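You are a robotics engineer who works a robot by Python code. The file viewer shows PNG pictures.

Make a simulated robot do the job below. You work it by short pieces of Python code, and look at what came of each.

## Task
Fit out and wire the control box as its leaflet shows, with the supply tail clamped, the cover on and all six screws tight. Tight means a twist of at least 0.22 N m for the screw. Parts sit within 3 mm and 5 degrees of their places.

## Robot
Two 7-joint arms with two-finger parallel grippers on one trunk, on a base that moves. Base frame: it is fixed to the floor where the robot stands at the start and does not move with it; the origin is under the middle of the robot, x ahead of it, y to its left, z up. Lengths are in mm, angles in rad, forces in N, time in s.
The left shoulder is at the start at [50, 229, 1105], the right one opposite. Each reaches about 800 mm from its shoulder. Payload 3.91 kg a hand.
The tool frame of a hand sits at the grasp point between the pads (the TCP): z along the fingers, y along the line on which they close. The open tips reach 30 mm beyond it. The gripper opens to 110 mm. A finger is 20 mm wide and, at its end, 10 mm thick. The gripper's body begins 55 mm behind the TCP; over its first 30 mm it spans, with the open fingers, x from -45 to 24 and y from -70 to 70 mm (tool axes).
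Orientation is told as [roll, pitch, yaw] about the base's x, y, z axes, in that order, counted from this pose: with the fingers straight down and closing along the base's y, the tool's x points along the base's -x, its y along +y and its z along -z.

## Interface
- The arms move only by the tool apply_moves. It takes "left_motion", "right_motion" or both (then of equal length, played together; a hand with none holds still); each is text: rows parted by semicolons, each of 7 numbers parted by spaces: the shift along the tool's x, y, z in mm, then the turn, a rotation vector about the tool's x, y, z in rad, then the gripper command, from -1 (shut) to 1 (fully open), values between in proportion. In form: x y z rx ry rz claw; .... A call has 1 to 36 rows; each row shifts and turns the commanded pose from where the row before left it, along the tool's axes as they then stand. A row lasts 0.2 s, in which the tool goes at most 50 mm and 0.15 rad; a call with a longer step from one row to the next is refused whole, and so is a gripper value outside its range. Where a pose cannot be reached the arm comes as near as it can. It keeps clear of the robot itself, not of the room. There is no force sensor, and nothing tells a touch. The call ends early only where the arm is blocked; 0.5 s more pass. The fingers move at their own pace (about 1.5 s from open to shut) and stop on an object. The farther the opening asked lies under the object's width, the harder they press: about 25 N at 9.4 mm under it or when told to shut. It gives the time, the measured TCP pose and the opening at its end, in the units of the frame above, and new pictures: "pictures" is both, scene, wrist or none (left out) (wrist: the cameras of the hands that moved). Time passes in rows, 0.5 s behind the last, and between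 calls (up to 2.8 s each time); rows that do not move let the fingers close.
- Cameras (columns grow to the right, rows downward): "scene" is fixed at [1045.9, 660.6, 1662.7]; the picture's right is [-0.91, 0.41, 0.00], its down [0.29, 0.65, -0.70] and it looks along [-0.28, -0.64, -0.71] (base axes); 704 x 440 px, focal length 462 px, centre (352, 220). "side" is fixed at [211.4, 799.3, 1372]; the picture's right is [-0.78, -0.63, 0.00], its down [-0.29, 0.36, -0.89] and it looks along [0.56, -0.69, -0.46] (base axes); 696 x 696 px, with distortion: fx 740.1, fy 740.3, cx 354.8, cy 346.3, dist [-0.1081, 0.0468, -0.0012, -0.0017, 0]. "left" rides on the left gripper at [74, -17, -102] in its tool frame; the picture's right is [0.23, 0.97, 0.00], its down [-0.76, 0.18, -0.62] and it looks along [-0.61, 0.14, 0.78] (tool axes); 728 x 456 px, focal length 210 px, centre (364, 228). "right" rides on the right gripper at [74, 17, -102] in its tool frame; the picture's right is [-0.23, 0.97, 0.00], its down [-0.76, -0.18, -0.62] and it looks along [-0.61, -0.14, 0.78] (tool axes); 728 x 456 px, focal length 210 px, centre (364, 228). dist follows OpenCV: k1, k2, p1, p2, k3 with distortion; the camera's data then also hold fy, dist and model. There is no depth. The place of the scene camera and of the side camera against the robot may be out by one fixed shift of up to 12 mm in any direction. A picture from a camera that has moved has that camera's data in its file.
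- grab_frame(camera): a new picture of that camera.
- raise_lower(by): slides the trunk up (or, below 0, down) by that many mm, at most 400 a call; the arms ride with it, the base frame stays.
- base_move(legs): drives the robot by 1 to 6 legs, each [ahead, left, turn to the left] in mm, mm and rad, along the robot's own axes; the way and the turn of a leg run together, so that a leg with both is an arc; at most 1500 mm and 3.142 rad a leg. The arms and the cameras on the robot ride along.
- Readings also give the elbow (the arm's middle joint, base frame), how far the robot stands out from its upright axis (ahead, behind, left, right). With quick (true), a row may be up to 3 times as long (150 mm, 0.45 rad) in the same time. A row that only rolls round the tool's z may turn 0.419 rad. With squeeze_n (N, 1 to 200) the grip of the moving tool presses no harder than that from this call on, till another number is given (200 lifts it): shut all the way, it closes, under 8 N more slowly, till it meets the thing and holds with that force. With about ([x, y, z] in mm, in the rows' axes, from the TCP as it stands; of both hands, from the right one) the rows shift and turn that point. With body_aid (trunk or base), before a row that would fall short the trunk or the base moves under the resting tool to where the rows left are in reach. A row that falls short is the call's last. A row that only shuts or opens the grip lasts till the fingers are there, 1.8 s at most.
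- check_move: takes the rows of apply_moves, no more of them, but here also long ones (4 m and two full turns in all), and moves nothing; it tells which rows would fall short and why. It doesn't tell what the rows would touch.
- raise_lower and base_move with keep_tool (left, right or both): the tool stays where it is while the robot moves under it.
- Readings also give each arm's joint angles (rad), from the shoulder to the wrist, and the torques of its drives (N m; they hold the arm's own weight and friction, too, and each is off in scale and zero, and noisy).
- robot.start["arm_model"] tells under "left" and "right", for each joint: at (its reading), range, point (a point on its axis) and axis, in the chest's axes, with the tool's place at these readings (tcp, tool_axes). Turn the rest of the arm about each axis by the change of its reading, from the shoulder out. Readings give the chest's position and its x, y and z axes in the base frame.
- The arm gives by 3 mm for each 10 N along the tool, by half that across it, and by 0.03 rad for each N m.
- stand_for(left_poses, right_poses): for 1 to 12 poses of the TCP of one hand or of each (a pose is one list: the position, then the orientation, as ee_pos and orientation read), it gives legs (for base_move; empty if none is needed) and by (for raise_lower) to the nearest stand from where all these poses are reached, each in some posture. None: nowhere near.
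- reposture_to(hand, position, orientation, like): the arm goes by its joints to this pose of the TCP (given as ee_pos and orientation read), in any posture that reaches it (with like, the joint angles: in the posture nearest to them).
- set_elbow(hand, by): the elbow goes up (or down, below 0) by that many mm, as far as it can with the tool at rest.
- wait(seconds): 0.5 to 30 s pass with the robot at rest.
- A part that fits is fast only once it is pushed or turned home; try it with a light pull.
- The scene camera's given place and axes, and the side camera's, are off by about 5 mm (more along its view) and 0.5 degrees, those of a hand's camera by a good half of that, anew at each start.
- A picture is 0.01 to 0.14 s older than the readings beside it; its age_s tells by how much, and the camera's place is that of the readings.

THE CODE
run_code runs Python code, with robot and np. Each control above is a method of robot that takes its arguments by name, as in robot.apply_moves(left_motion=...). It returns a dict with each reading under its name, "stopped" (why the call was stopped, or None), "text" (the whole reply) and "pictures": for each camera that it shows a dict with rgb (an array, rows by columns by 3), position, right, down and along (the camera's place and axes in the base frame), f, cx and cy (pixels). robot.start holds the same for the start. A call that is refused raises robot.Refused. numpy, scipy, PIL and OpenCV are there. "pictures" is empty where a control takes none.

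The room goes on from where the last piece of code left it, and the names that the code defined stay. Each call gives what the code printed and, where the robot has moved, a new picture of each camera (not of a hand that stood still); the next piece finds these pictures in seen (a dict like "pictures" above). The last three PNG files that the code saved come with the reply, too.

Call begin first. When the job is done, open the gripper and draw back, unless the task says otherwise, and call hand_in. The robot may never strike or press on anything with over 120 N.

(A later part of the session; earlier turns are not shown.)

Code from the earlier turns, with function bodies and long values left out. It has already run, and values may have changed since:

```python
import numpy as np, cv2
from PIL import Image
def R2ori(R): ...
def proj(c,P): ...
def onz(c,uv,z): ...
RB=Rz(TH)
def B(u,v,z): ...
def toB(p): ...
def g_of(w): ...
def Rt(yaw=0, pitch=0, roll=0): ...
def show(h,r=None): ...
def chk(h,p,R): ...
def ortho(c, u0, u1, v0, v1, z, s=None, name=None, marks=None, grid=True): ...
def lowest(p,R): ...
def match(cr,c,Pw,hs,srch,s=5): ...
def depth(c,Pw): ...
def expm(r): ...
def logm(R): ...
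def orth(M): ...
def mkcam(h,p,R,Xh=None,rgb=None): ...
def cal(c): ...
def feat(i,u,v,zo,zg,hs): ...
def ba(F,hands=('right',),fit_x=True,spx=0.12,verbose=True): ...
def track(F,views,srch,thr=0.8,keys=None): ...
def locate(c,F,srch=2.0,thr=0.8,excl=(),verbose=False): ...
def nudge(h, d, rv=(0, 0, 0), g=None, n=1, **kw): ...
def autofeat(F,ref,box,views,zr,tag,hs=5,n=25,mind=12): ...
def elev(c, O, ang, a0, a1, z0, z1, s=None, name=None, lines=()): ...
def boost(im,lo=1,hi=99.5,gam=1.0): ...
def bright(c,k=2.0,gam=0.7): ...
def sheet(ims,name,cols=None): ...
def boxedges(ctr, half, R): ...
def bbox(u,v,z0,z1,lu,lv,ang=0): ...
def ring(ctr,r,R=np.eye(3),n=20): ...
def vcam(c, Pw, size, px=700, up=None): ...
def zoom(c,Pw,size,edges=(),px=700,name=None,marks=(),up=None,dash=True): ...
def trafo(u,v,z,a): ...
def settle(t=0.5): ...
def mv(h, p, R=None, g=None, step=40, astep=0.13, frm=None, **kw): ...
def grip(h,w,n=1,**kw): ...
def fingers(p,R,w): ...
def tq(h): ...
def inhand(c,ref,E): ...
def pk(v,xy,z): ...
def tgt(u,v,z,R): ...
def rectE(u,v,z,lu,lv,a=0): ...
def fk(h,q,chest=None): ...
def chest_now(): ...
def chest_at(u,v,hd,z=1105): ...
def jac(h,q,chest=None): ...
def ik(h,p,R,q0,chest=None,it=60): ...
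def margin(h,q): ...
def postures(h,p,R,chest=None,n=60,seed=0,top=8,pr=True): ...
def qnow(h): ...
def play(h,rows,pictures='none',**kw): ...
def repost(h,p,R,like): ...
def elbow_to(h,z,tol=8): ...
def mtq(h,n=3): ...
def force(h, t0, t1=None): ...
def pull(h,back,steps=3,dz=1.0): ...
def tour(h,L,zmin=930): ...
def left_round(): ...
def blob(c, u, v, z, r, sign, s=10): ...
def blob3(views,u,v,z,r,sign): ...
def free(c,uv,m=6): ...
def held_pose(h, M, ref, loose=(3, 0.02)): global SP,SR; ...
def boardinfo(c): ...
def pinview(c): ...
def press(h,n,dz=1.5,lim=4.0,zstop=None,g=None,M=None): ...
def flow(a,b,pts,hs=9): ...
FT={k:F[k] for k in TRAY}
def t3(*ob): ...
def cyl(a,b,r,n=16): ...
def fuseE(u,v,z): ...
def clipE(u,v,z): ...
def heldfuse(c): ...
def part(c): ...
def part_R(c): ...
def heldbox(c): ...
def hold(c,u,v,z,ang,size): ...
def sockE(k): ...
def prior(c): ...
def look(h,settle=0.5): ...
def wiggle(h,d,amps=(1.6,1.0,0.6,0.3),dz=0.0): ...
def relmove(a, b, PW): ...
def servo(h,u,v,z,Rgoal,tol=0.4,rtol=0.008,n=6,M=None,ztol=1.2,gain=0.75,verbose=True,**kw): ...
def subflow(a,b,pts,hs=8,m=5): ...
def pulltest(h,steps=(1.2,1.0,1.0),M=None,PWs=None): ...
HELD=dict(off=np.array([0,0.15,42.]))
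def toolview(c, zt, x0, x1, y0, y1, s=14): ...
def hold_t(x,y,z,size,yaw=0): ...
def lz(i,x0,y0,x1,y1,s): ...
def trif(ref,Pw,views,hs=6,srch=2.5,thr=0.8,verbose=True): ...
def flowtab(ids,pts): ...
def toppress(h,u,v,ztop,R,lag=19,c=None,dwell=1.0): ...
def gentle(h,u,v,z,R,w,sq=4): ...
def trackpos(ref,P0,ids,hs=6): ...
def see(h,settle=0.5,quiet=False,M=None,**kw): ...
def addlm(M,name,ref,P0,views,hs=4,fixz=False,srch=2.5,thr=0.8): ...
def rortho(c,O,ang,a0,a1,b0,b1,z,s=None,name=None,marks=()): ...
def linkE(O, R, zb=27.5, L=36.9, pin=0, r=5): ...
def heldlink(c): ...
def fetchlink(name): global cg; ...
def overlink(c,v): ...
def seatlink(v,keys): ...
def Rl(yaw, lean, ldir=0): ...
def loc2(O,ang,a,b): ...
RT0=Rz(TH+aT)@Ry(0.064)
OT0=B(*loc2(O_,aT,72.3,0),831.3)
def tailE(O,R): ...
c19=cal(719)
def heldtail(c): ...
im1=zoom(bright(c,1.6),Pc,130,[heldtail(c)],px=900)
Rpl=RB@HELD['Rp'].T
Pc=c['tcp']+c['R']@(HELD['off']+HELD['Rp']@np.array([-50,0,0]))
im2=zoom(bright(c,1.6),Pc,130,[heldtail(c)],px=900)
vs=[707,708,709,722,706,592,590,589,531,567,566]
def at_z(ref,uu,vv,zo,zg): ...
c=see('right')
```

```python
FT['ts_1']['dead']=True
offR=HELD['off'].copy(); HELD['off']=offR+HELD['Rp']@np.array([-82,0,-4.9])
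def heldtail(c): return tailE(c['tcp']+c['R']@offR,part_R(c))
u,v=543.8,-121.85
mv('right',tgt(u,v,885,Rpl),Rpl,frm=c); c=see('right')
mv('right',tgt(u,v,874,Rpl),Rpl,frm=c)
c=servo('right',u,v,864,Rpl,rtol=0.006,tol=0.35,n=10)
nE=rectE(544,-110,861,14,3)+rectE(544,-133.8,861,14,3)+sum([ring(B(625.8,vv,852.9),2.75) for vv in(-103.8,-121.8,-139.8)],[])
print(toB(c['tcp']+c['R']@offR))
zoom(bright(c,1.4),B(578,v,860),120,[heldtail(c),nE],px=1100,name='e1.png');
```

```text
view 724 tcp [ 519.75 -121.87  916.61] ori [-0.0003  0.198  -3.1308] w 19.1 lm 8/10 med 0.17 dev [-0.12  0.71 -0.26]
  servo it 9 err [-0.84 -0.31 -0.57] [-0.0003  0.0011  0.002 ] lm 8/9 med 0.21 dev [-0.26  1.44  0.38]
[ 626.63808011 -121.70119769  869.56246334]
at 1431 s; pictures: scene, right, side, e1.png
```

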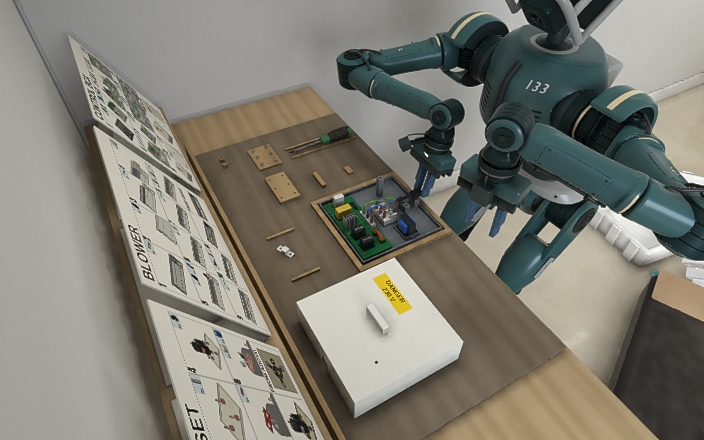

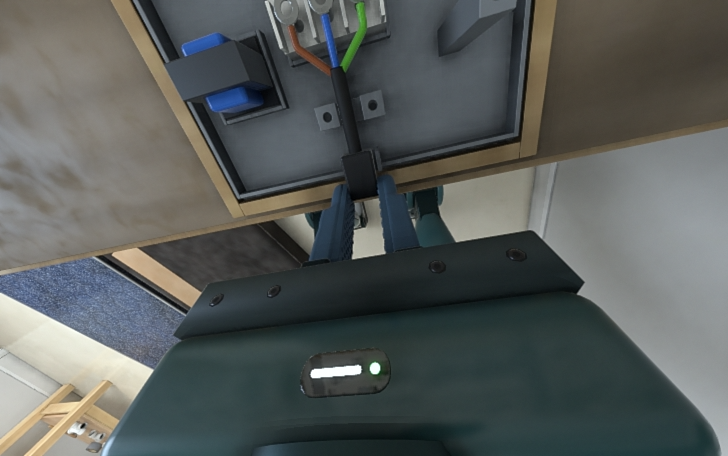

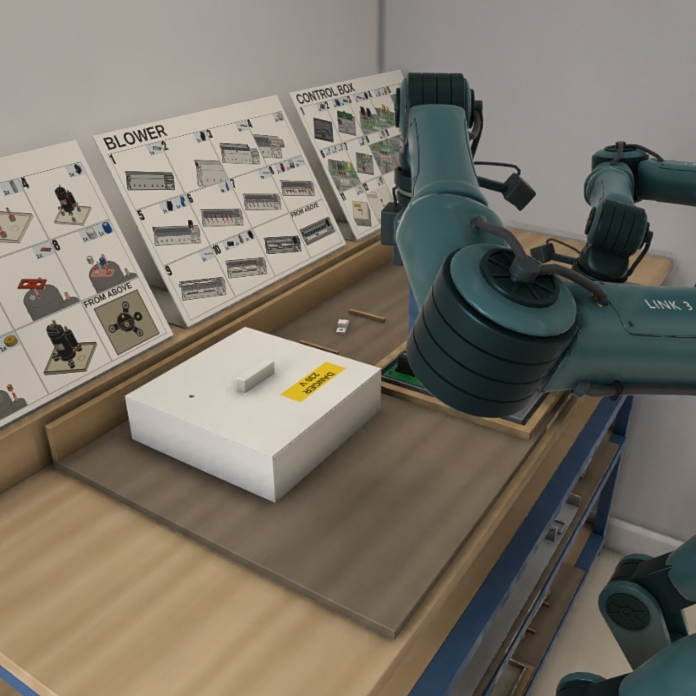

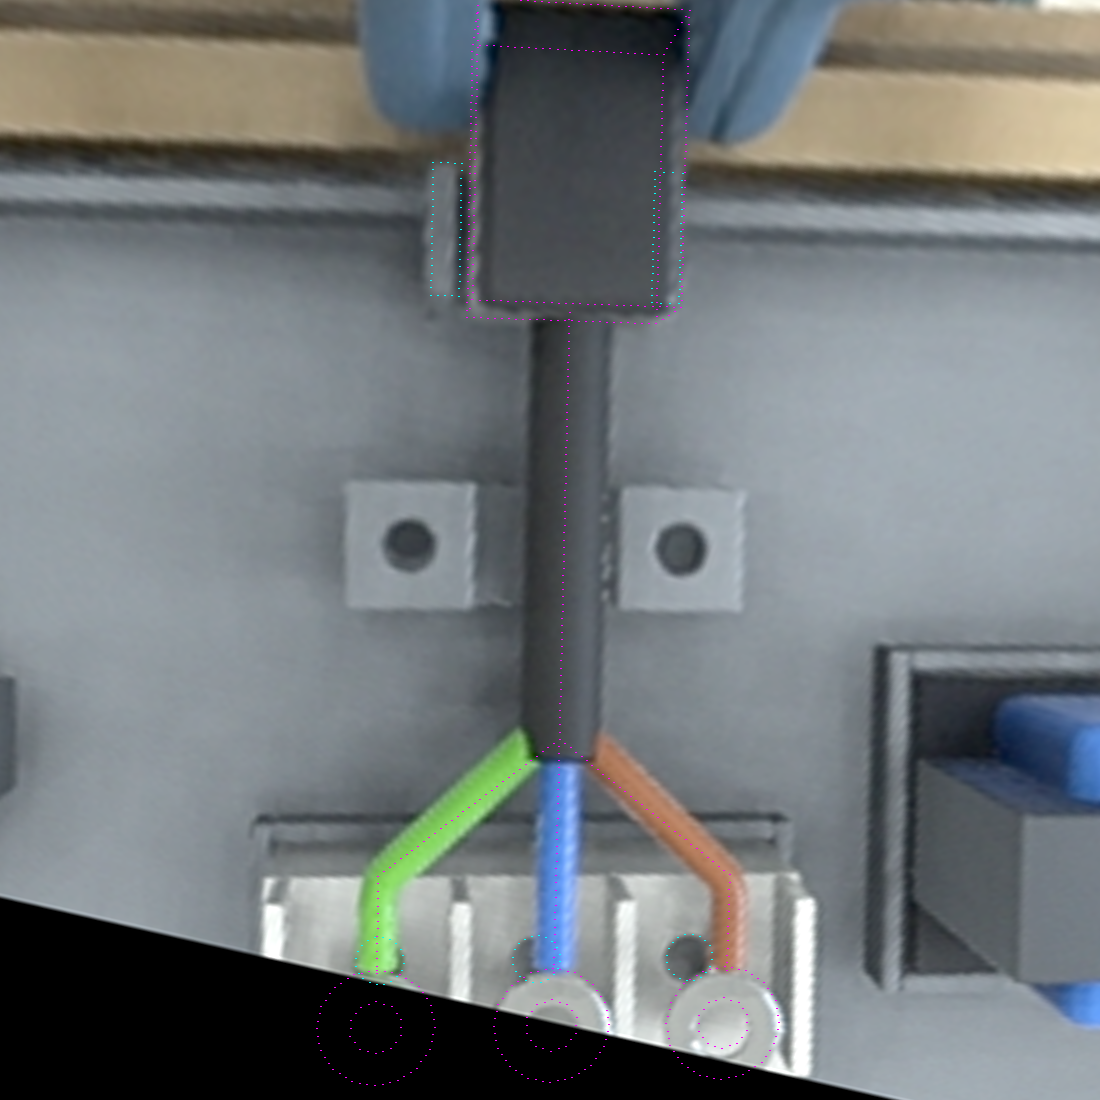

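```python
def descend(h,u,v,n,dz=1.3,lim=2.5,zstop=None,gain=0.6,M=None,dead=0.25):
    c=see(h,quiet=True,M=M); z0=c['tcp'][2]; t0=mtq(h,2); cmd=0
    for i in range(n):
        e=np.array([u,v])-part(c)[:2]; e=np.clip(np.where(np.abs(e)>dead,e,0)*gain,-0.6,0.6)
        nudge(h,(e[0],e[1],-dz)); cmd+=dz; c=see(h,quiet=True,M=M); lag=c['tcp'][2]-(z0-cmd)
        print('cmd -%.1f lag %.1f part'%(cmd,lag),part(c).round(2),'ori',R2ori(RB.T@c['R']).round(3),'F',force(h,t0).round(1),c.get('info','')[:8])
        if lag>lim or (zstop is not None and part(c)[2]<zstop): break
    c['lag']=lag
    return c
c=descend('right',u,v,16,dz=1.4,lim=2.0,zstop=847.0)
print(toB(c['tcp']+c['R']@offR))
zoom(bright(c,1.4),B(578,v,856),120,[heldtail(c),nE],px=1100,name='e1.png');
```

```text
cmd -1.4 lag 0.3 part [ 544.64 -121.52  863.44] ori [ 0.001  0.198 -3.139] F [ 0.   0.6 -0.1] lm 8/9 m
cmd -2.8 lag -0.4 part [ 544.12 -122.43  861.41] ori [-0.     0.198 -3.14 ] F [ 0.3  0.3 -0.4] lm 8/9 m
cmd -4.2 lag -0.0 part [ 543.31 -122.03  860.33] ori [ 0.001  0.198 -3.139] F [ 0.5 -1.   0.2] lm 7/9 m
cmd -5.6 lag -0.2 part [ 543.71 -122.01  858.81] ori [ 0.003  0.198 -3.141] F [ 0.1 -4.2  0.2] lm 7/8 m
cmd -7.0 lag 0.1 part [ 543.72 -122.01  857.7 ] ori [ 0.002  0.199 -3.139] F [ 0.4  0.6 -0.1] lm 7/8 m
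cmd -8.4 lag 0.7 part [ 542.91 -122.13  856.82] ori [ 0.004  0.198 -3.139] F [ 0.6 -3.   0.4] lm 7/8 m
cmd -9.8 lag -0.1 part [ 544.12 -122.07  854.67] ori [ 0.004  0.198 -3.138] F [ 0.1  0.1 -0.2] lm 6/8 m
cmd -11.2 lag 0.1 part [ 543.97 -122.08  853.53] ori [ 0.004  0.199 -3.14 ] F [ 1.3 -2.4  0.3] lm 7/8 m
cmd -12.6 lag 0.8 part [ 544.33 -122.06  852.78] ori [ 0.005  0.198 -3.139] F [ 0.5 -3.6  0.6] lm 7/8 m
cmd -14.0 lag 1.1 part [ 543.51 -122.1   851.7 ] ori [ 0.003  0.198 -3.139] F [ 0.6 -1.7  0.1] lm 7/8 m
cmd -15.4 lag 0.6 part [ 543.5  -122.13  849.74] ori [ 0.003  0.198 -3.138] F [ 0.6 -0.1 -0.1] lm 7/8 m
cmd -16.8 lag 0.4 part [ 544.22 -122.01  848.13] ori [ 0.004  0.198 -3.14 ] F [ 0.2 -2.3  0.8] lm 7/8 m
cmd -18.2 lag 1.7 part [ 544.26 -122.07  848.16] ori [ 0.001  0.201 -3.138] F [ 0.5 -1.6  4.4] lm 7/8 m
cmd -19.6 lag 2.9 part [ 544.23 -122.01  848.09] ori [ 0.001  0.205 -3.14 ] F [ 1.8 -2.7  7.4] lm 6/8 m
[ 626.1884124  -122.27790846  853.64907728]
at 1446 s; pictures: scene, right, side, e1.png
```

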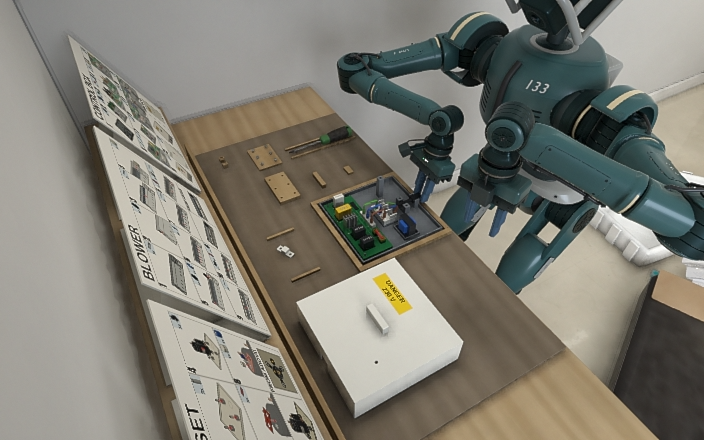

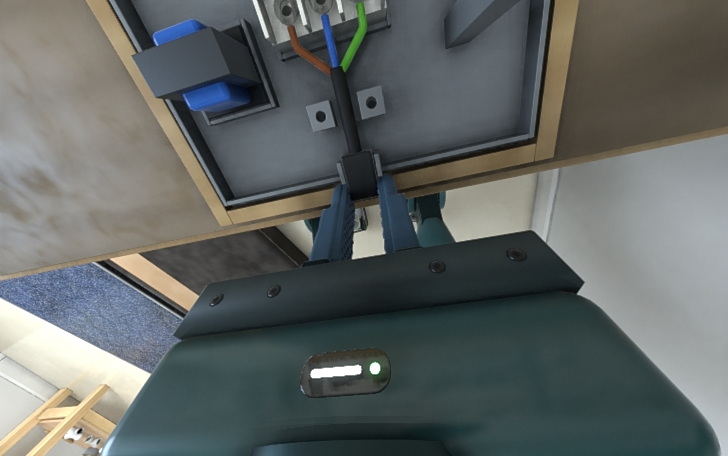

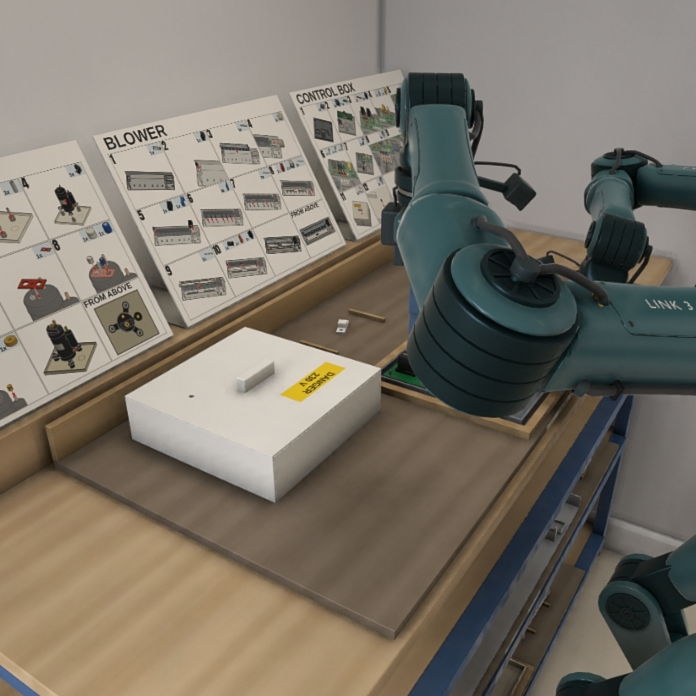

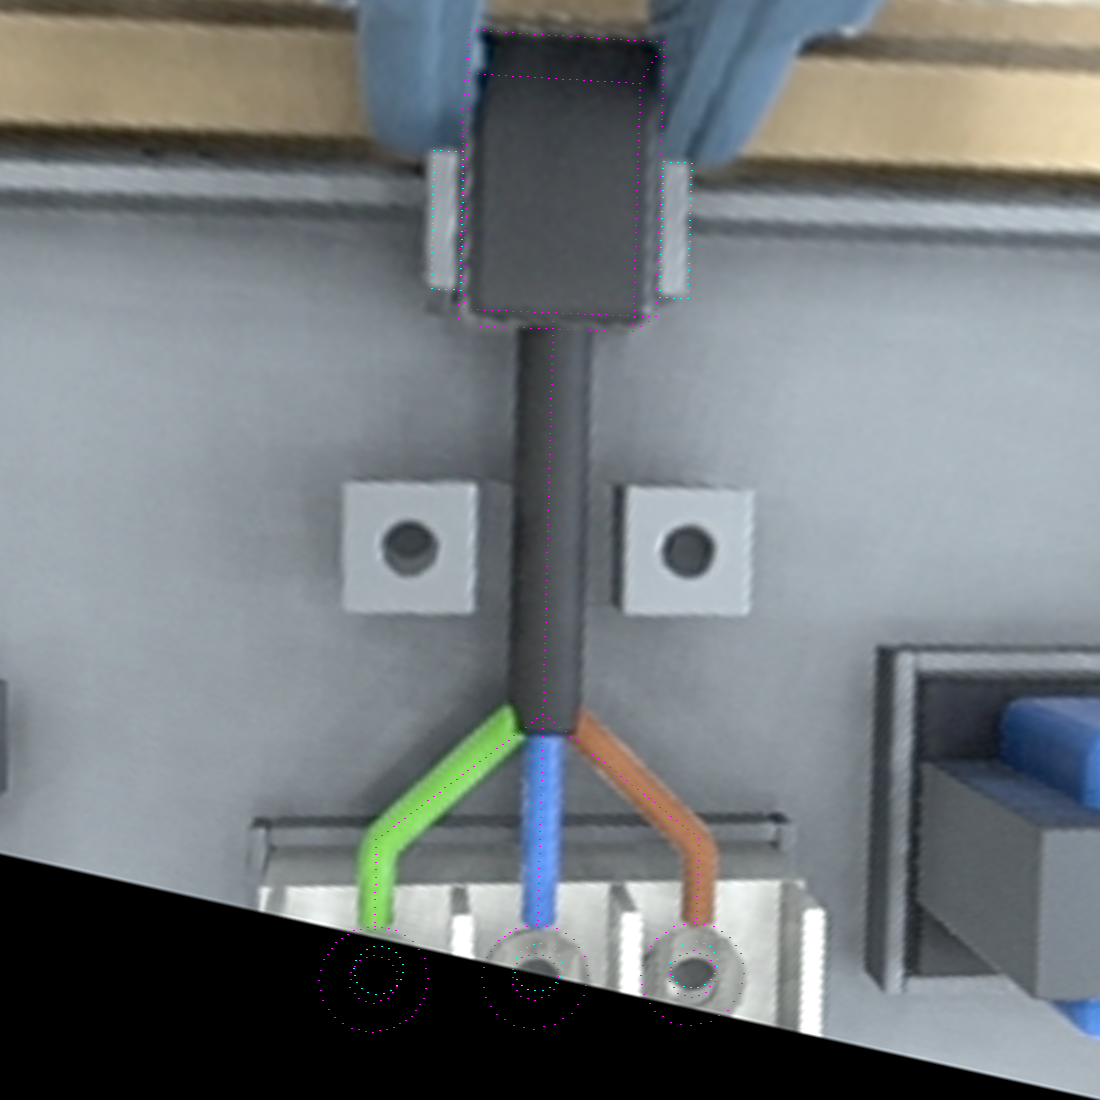

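```python
nudge('right',(0,0,2.3)); grip('right',32); c=see('right')
nudge('right',(-6,0,30),n=3); c=see('right')
Rpi=Rt(-np.pi)
mv('right',B(545,-121.85,915),Rpi,frm=c); c0=see('right')
c=toppress('right',545,-121.85,862,Rpi,lag=13)
mv('right',B(575,-121.85,925),Rpi,g=g_of(50),frm=c); c1=see('right')
sheet([ortho(bright(x,1.2),605,650,-155,-88,853.9,s=13,marks=[(625.8,vv) for vv in(-103.75,-121.8,-139.8)]) for x in (c0,c1)],'e1.png')
zoom(bright(c1,1.4),B(578,v,856),120,[tailE(B(625.8,-121.8,852.9),RB)],px=900,name='e2.png');
```

```text
view 751 tcp [ 518.2  -120.4   879.31] ori [ 0.0098  0.1979 -3.1386] w 32.2 lm 6/8 med 0.29 dev [-0.3   1.66 -0.05]
view 752 tcp [ 512.37 -122.04  909.06] ori [ 0.0085  0.1996 -3.1389] w 32.2 lm 8/9 med 0.17 dev [-0.91  1.08 -0.04]
view 753 tcp [ 544.36 -121.3   915.01] ori [-0.0085 -0.0028 -3.1413] w 32.2 lm 8/10 med 0.17 dev [-0.43  0.11 -0.63]
  pressed: tip-31.8 at [ 545.88 -121.89  860.8 ] F [-2.3 -5.8 25.2]
view 758 tcp [ 573.34 -123.09  924.72] ori [ 0.0032 -0.002   3.1404] w 50.4 lm 11/12 med 0.19 dev [-0.47 -0.4  -0.33]
at 1460 s; pictures: scene, right, side, e1.png, e2.png
```

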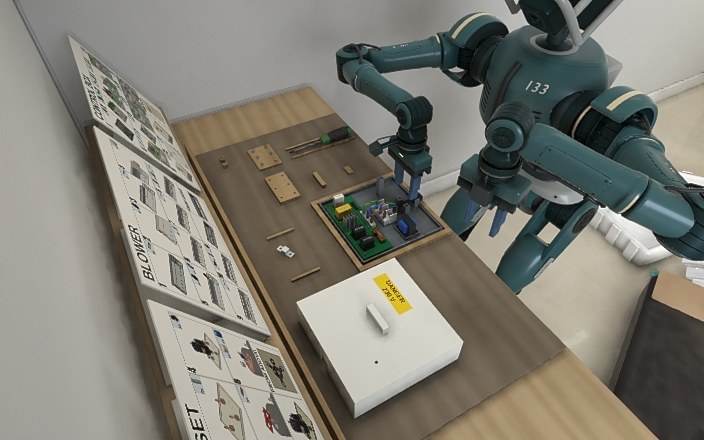

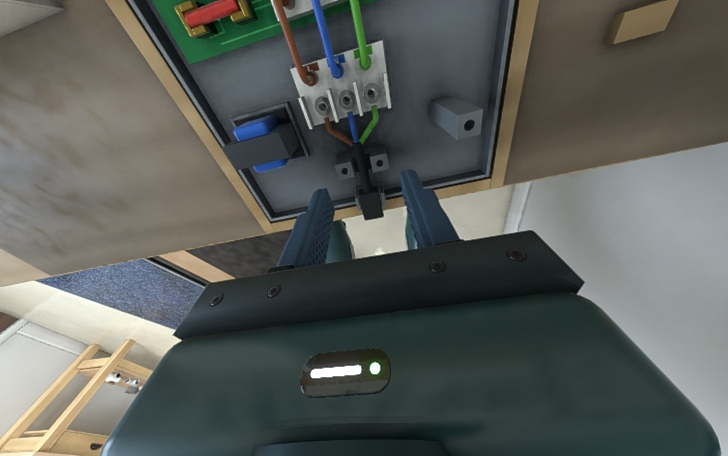

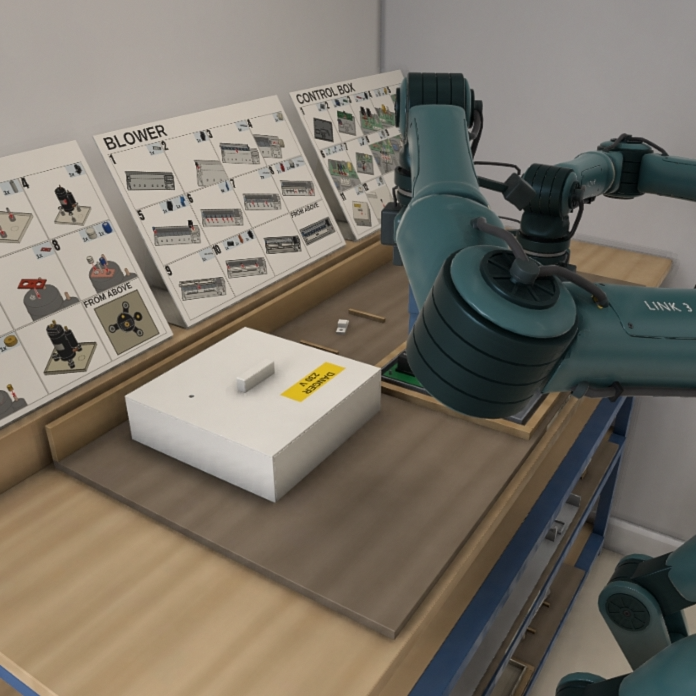

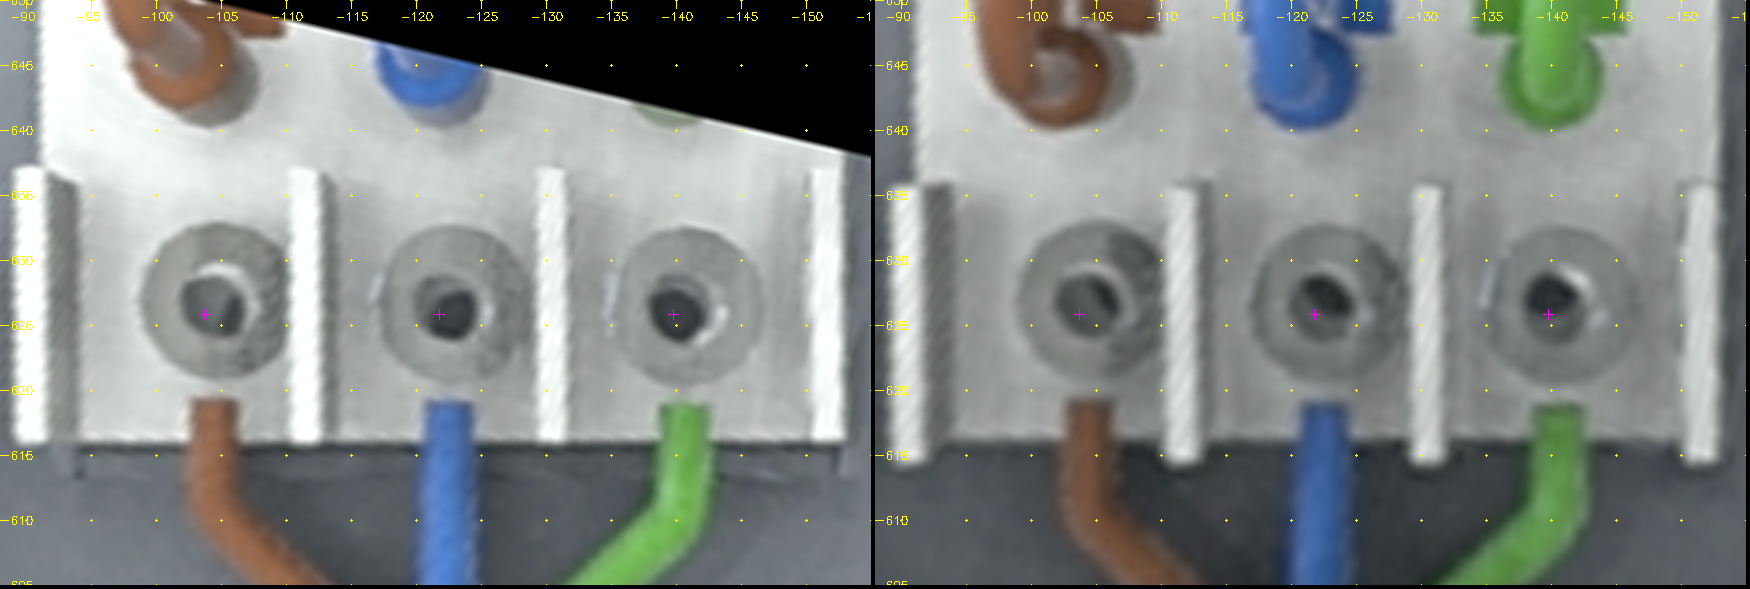

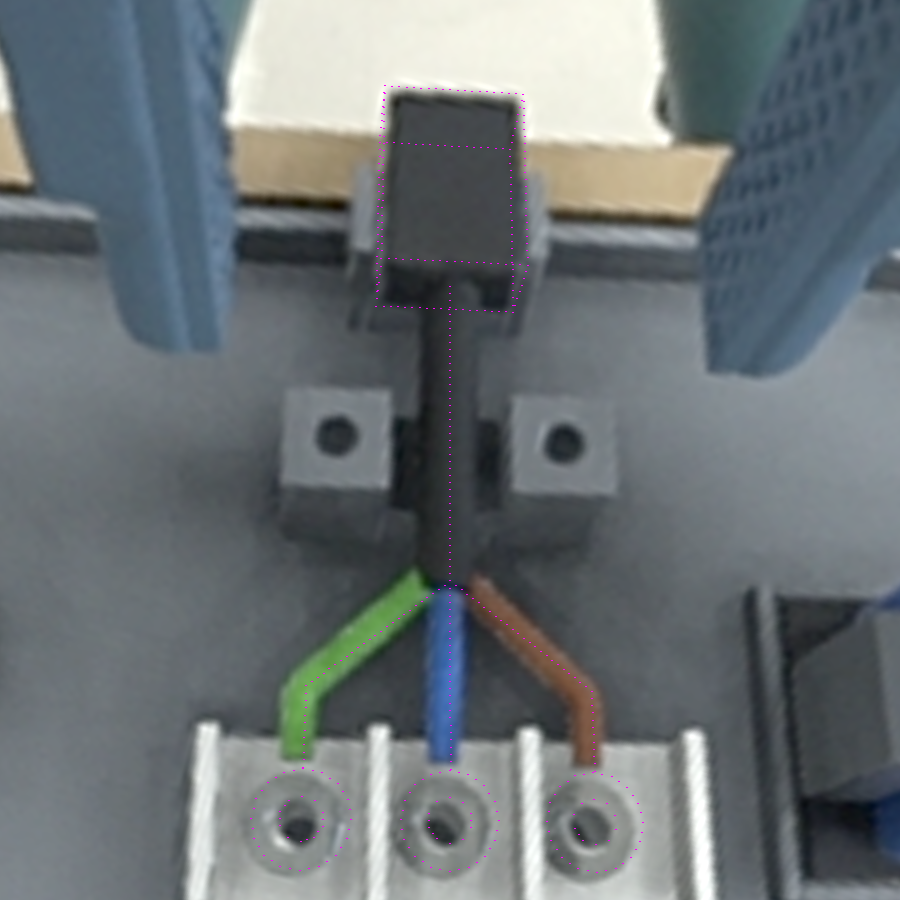

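```python
Rq=Rl(-np.pi,0.42); tip=B(526.2,-121.85,849.3); pq=tip-31*Rq[:,2]
mv('right',B(540,-121.85,925),Rl(-np.pi,0.1),g=g_of(30),frm=c1)
print(chk('right',pq+[0,0,25],Rq)['text'][:200])
mv('right',pq+B(-4,0,28),Rq); c=see('right'); show('right')
mv('right',pq+B(-2,0,10),Rq,frm=c); c=see('right')
mv('right',pq,Rq,frm=c); c=see('right'); print('err',toB(c['tcp']-pq).round(2))
def ringview(c): return ortho(bright(c,1.1),610,642,-152,-92,853.9,s=16,marks=[(625.8,vv) for vv in(-103.75,-121.8,-139.8)])
Image.fromarray(ringview(c)).save('e1.png')
zoom(bright(c,1.4),B(578,v,856),130,[tailE(B(625.8,-121.8,852.9),RB)],px=900,name='e2.png');
```

```text
every row is in reach
view 759 tcp [ 509.52 -120.41  904.86] ori [-0.0005  0.4199 -3.1412] w 30.4 lm 7/9 med 0.25 dev [-0.72  0.84 -0.27]
right uvz [ 511.3 -121.3  905.4] ori [-0.001  0.419  3.14 ] w 30.4 q [ 1.53  0.31 -1.64  2.38 -2.03  1.75  2.05] el [ 563. -391. 1088.] t 1463.3 stop None
view 760 tcp [ 512.14 -122.16  888.13] ori [-0.0007  0.4203 -3.141 ] w 30.4 lm 7/9 med 0.32 dev [-0.38  0.53 -0.41]
view 761 tcp [ 512.89 -121.35  877.81] ori [ 0.0002  0.4199 -3.1415] w 30.4 lm 7/9 med 0.37 dev [-0.87  0.34  0.38]
err [-0.67  0.5   0.2 ]
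at 1465 s; pictures: scene, right, side, e1.png, e2.png
```

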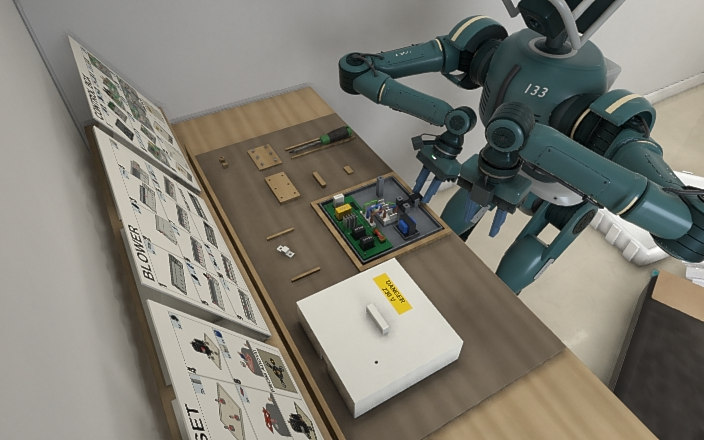

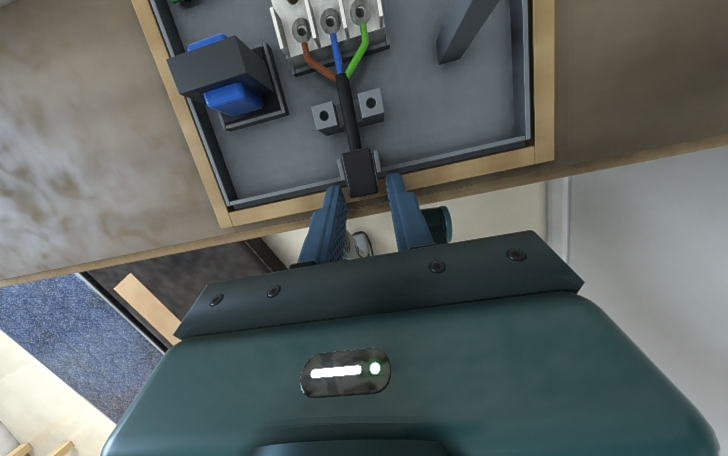

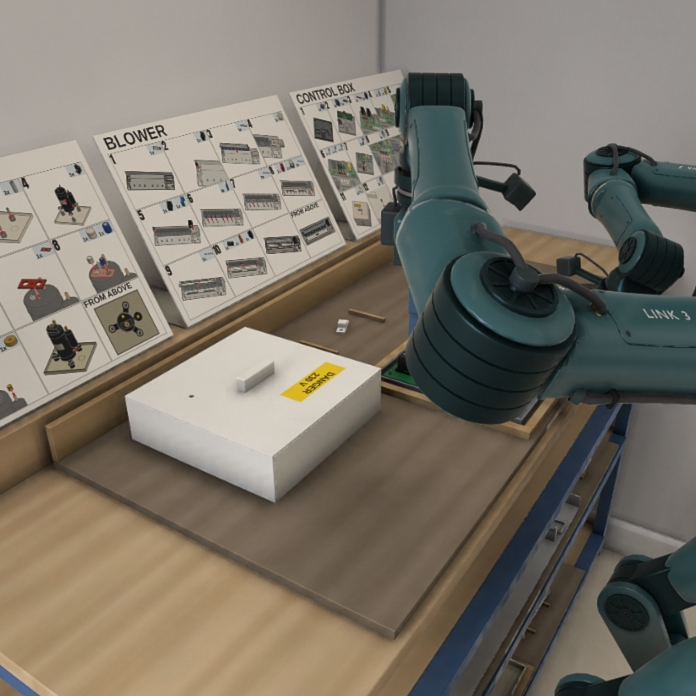

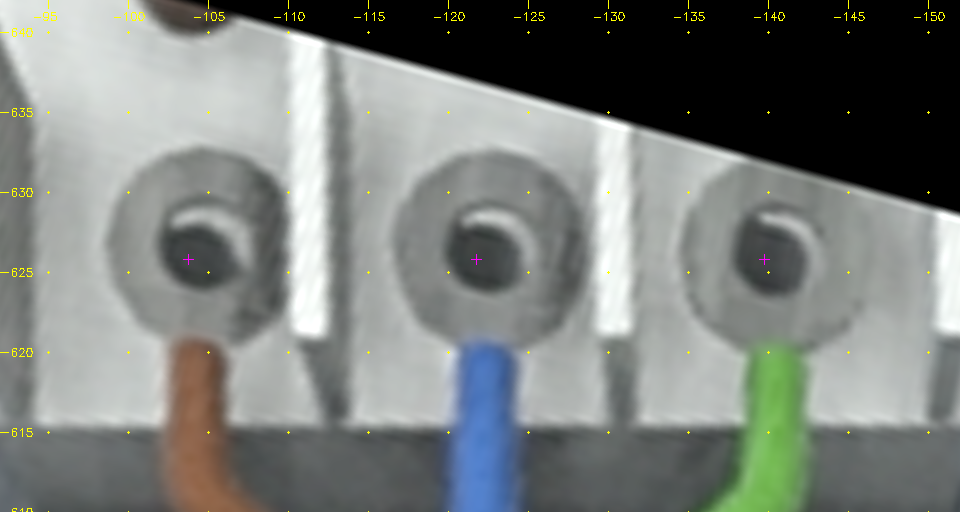

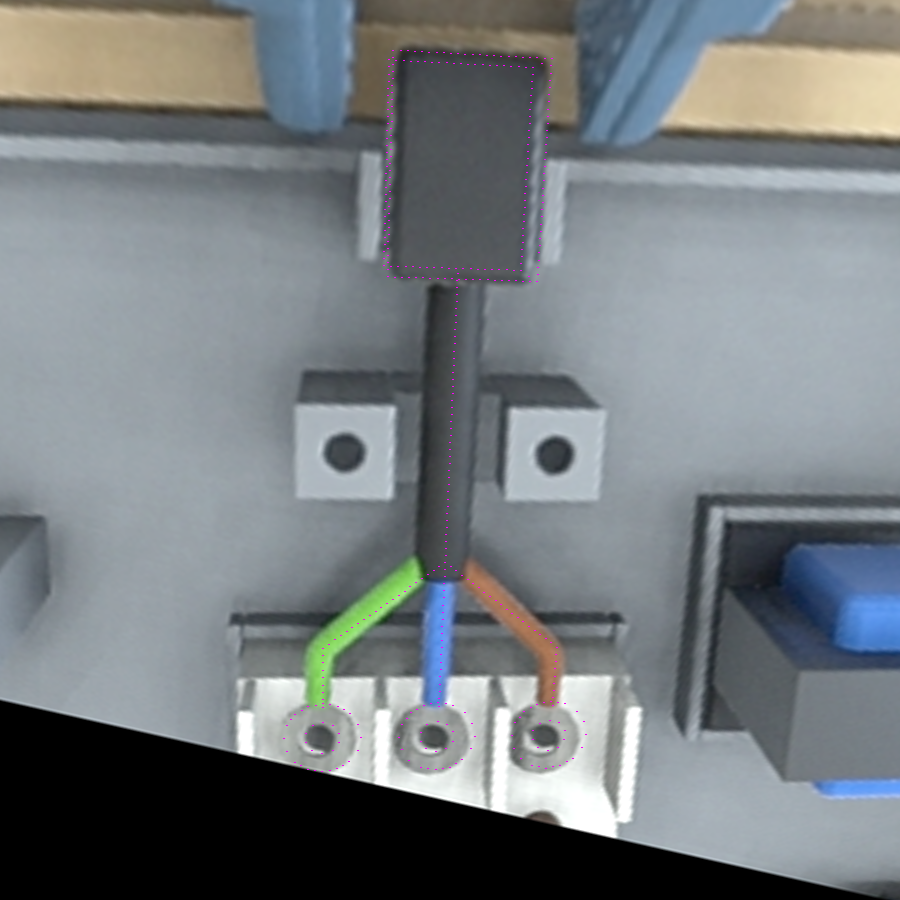

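```python
REFT=761
def tailoff(c):
    out=[]
    for P0 in [(620.5,-104.5,855.5),(620.5,-122.5,855.5),(620.3,-140.6,855.5),(596,-122.3,857)]:
        Q=B(*P0); m,sc=match(cal(REFT),c,Q,3,3)
        out.append((toB(onz(c,m,P0[2]))-P0)[:2] if m is not None and sc>0.7 else [np.nan]*2)
    out=np.array(out); return np.nanmedian(out[:3],0)+[0.8,-0.9],out
print(tailoff(c))
print(grip('right',0,squeeze_n=8)); settle(); c=see('right'); print(tailoff(c)); t0=mtq('right',2)
Image.fromarray(ringview(c)).save('e1.png')
```

```text
(array([ 0.80012851, -0.89861121]), array([[-0.00284147,  0.00162268],
       [ 0.00071454,  0.00138879],
       [ 0.00012851, -0.00072908],
       [ 0.00716448,  0.01327085]]))
19.5
view 762 tcp [ 512.92 -121.35  877.89] ori [ 0.0003  0.4199 -3.1415] w 19.5 lm 7/9 med 0.32 dev [-0.85  0.34  0.41]
(array([ 0.84679561, -0.73028603]), array([[0.00421095, 0.16971397],
       [0.04679561, 0.15217471],
       [0.09806132, 0.17279482],
       [0.08882689, 0.06630301]]))
at 1469 s; pictures: scene, right, side, e1.png
```

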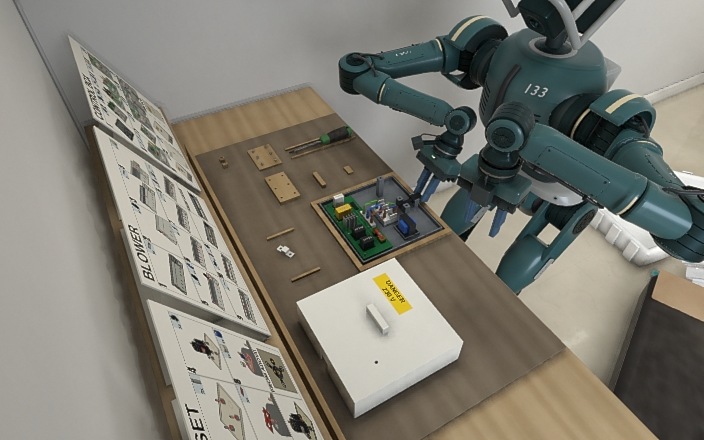

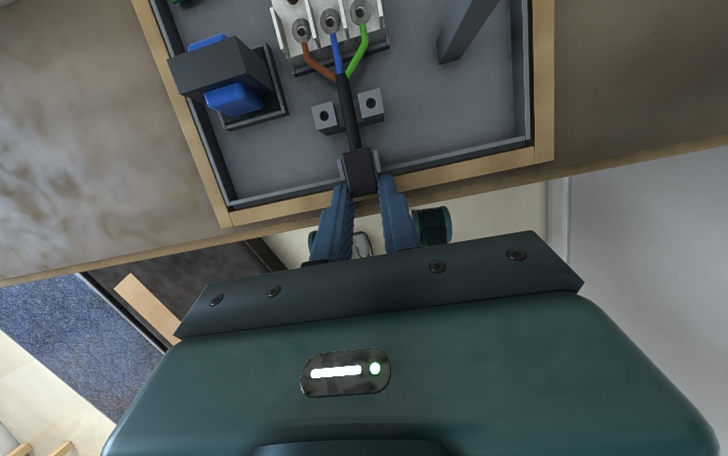

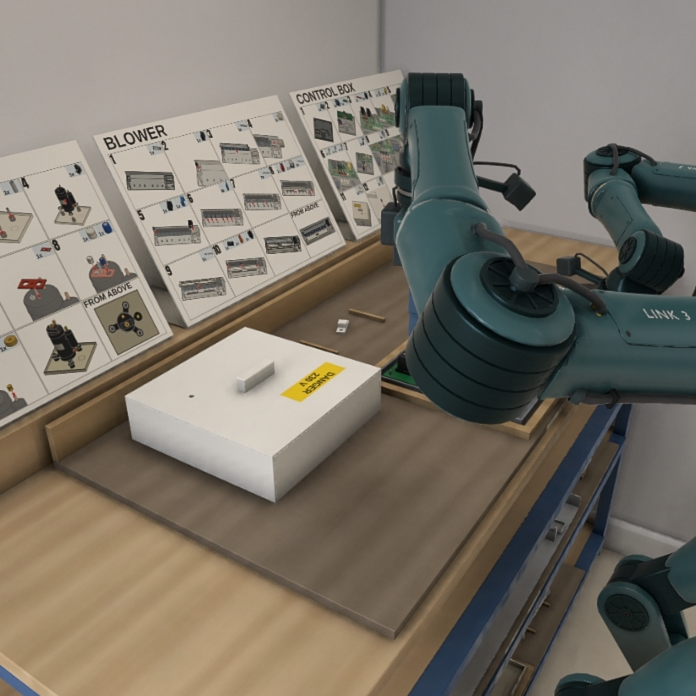

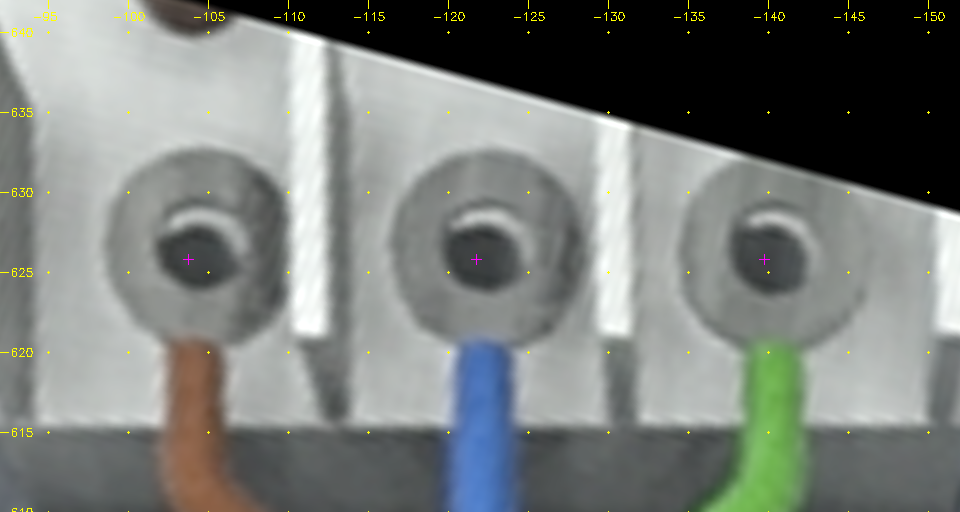

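```python
for it in range(12):
    e,_=tailoff(c)
    if np.abs(e).max()<0.2: break
    du=-0.6*e[0] if abs(e[0])>0.15 else 0; th=-0.6*e[1]/100 if abs(e[1])>0.15 else 0
    nudge('right',(du,-15*th,0),rv=(0,0,th)); c=see('right',quiet=True)
    print(it,tailoff(c)[0].round(2),toB(c['tcp']).round(2),R2ori(RB.T@c['R']).round(4),force('right',t0).round(1))
Image.fromarray(ringview(c)).save('e1.png')
```

```text
0 [ 0.85 -0.73] [ 512.91 -121.35  877.89] [ 0.0003  0.4199 -3.1415] [ 0.3 -0.   0. ]
1 [-0.32 -0.29] [ 511.47 -121.86  877.8 ] [ 0.0001  0.4209 -3.1327] [-0.8  0.7  0.4]
2 [-0.32 -0.33] [ 511.55 -121.88  877.81] [-0.0001  0.4209 -3.1329] [-0.1 -0.1  0.2]
3 [ 1.13 -0.12] [ 512.86 -121.87  878.42] [-0.0008  0.4202 -3.1326] [ 0.2  1.9 -1. ]
4 [0.19 0.22] [ 512.03 -121.43  878.21] [-0.0006  0.4202 -3.133 ] [ 0.2 -1.2 -0.1]
5 [0.17 0.28] [ 512.04 -121.4   878.23] [-0.0007  0.42   -3.1328] [-0.  -0.2 -0.6]
6 [0.23 0.27] [ 512.06 -121.42  878.24] [-0.0008  0.4203 -3.133 ] [ 0.2  0.2 -0.2]
7 [-0.3  -0.61] [ 511.5  -122.33  878.24] [-0.0008  0.4201 -3.1326] [-0.4 -0.   0. ]
8 [-0.27 -0.62] [ 511.55 -122.32  878.26] [-0.0008  0.4201 -3.1326] [ 0.  -0.3  0.1]
9 [0.1  0.78] [ 512.07 -121.7   878.03] [-0.0003  0.42   -3.1242] [ 0.1 -0.4 -0.5]
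10 [ 0.14 -0.04] [ 512.19 -121.51  877.95] [ 0.0002  0.4195 -3.134 ] [ 0.4 -0.6 -0.4]
at 1479 s; pictures: scene, side, e1.png
```

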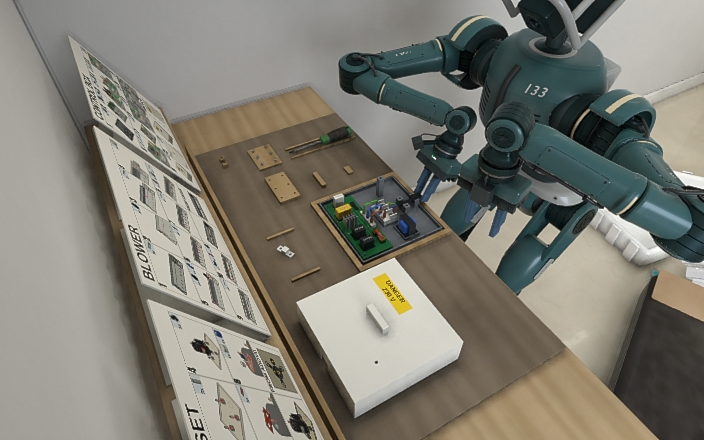

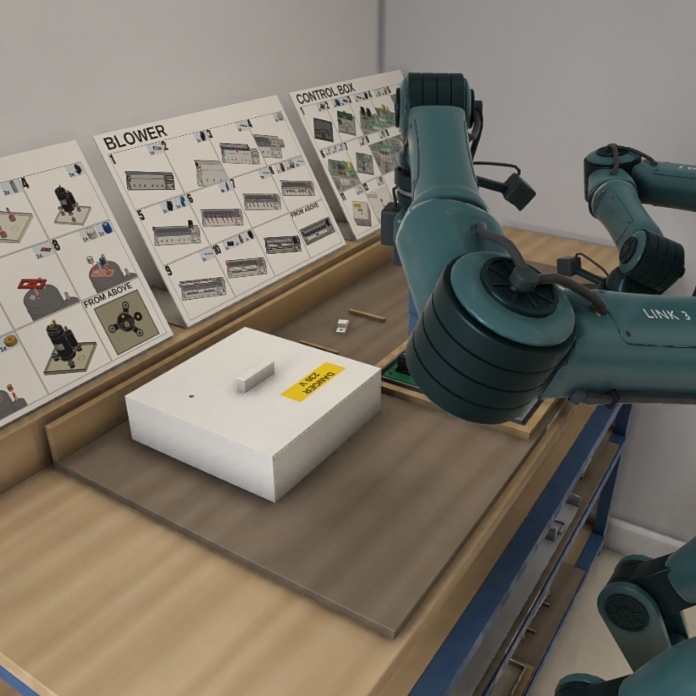

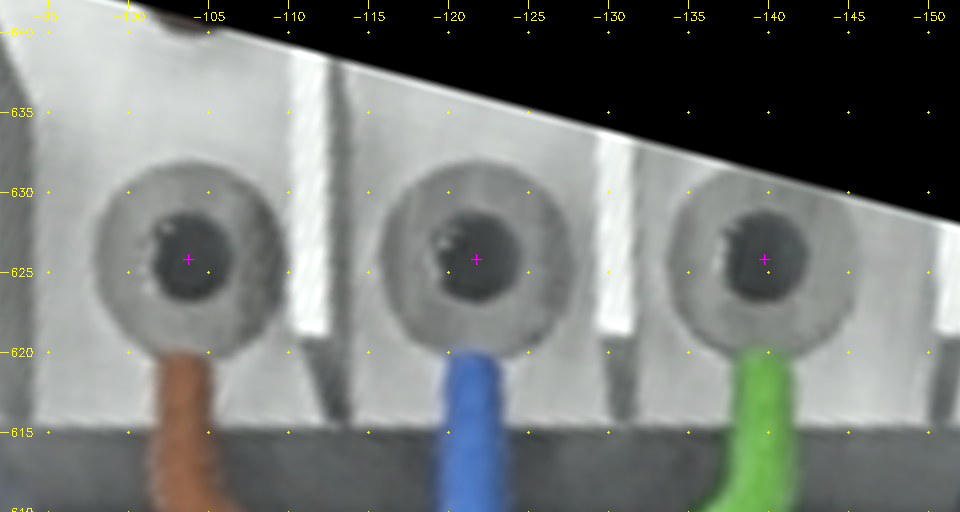

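```python
grip('right',31); c=see('right'); print(tailoff(c)[0]); i1=ringview(c)
nudge('right',(-8,0,30),n=3,squeeze_n=200); c=see('right'); print(tailoff(c)[0])
mv('right',B(545,-121.85,915),Rpi,frm=c); c0=see('right'); print(tailoff(c0)[0])
c=toppress('right',545,-121.85,862,Rpi,lag=18)
mv('right',B(565,-121.85,920),Rpi,g=g_of(50),frm=c); c1=see('right'); print(tailoff(c1)[0])
sheet([i1,ringview(c1)],'e1.png',cols=1)
```

```text
view 774 tcp [ 512.17 -121.5   877.94] ori [ 0.0002  0.4195 -3.1339] w 31.3 lm 7/9 med 0.36 dev [-1.32  0.98 -0.04]
[ 0.09872966 -0.0260438 ]
view 775 tcp [ 503.85 -122.16  907.15] ori [ 0.0006  0.4188 -3.1338] w 31.3 lm 9/10 med 0.28 dev [ 0.12  0.07 -0.3 ]
[ 0.05377965 -0.06823316]
view 776 tcp [ 544.63 -121.1   915.31] ori [-0.0031 -0.001  -3.135 ] w 31.3 lm 9/10 med 0.14 dev [-1.18  1.15  0.05]
[-0.49260683 -0.0690712 ]
  pressed: tip-31.8 at [ 546.18 -122.88  860.78] F [-0.7 -7.5 36.5]
view 781 tcp [ 565.33 -121.97  920.5 ] ori [-0.     -0.0013  3.1393] w 50.3 lm 10/13 med 0.21 dev [-0.52  1.06  0.22]
code176:7: RuntimeWarning: All-NaN slice encountered
  out=np.array(out); return np.nanmedian(out[:3],0)+[0.8,-0.9],out
[nan nan]
at 1493 s; pictures: scene, right, side, e1.png
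```

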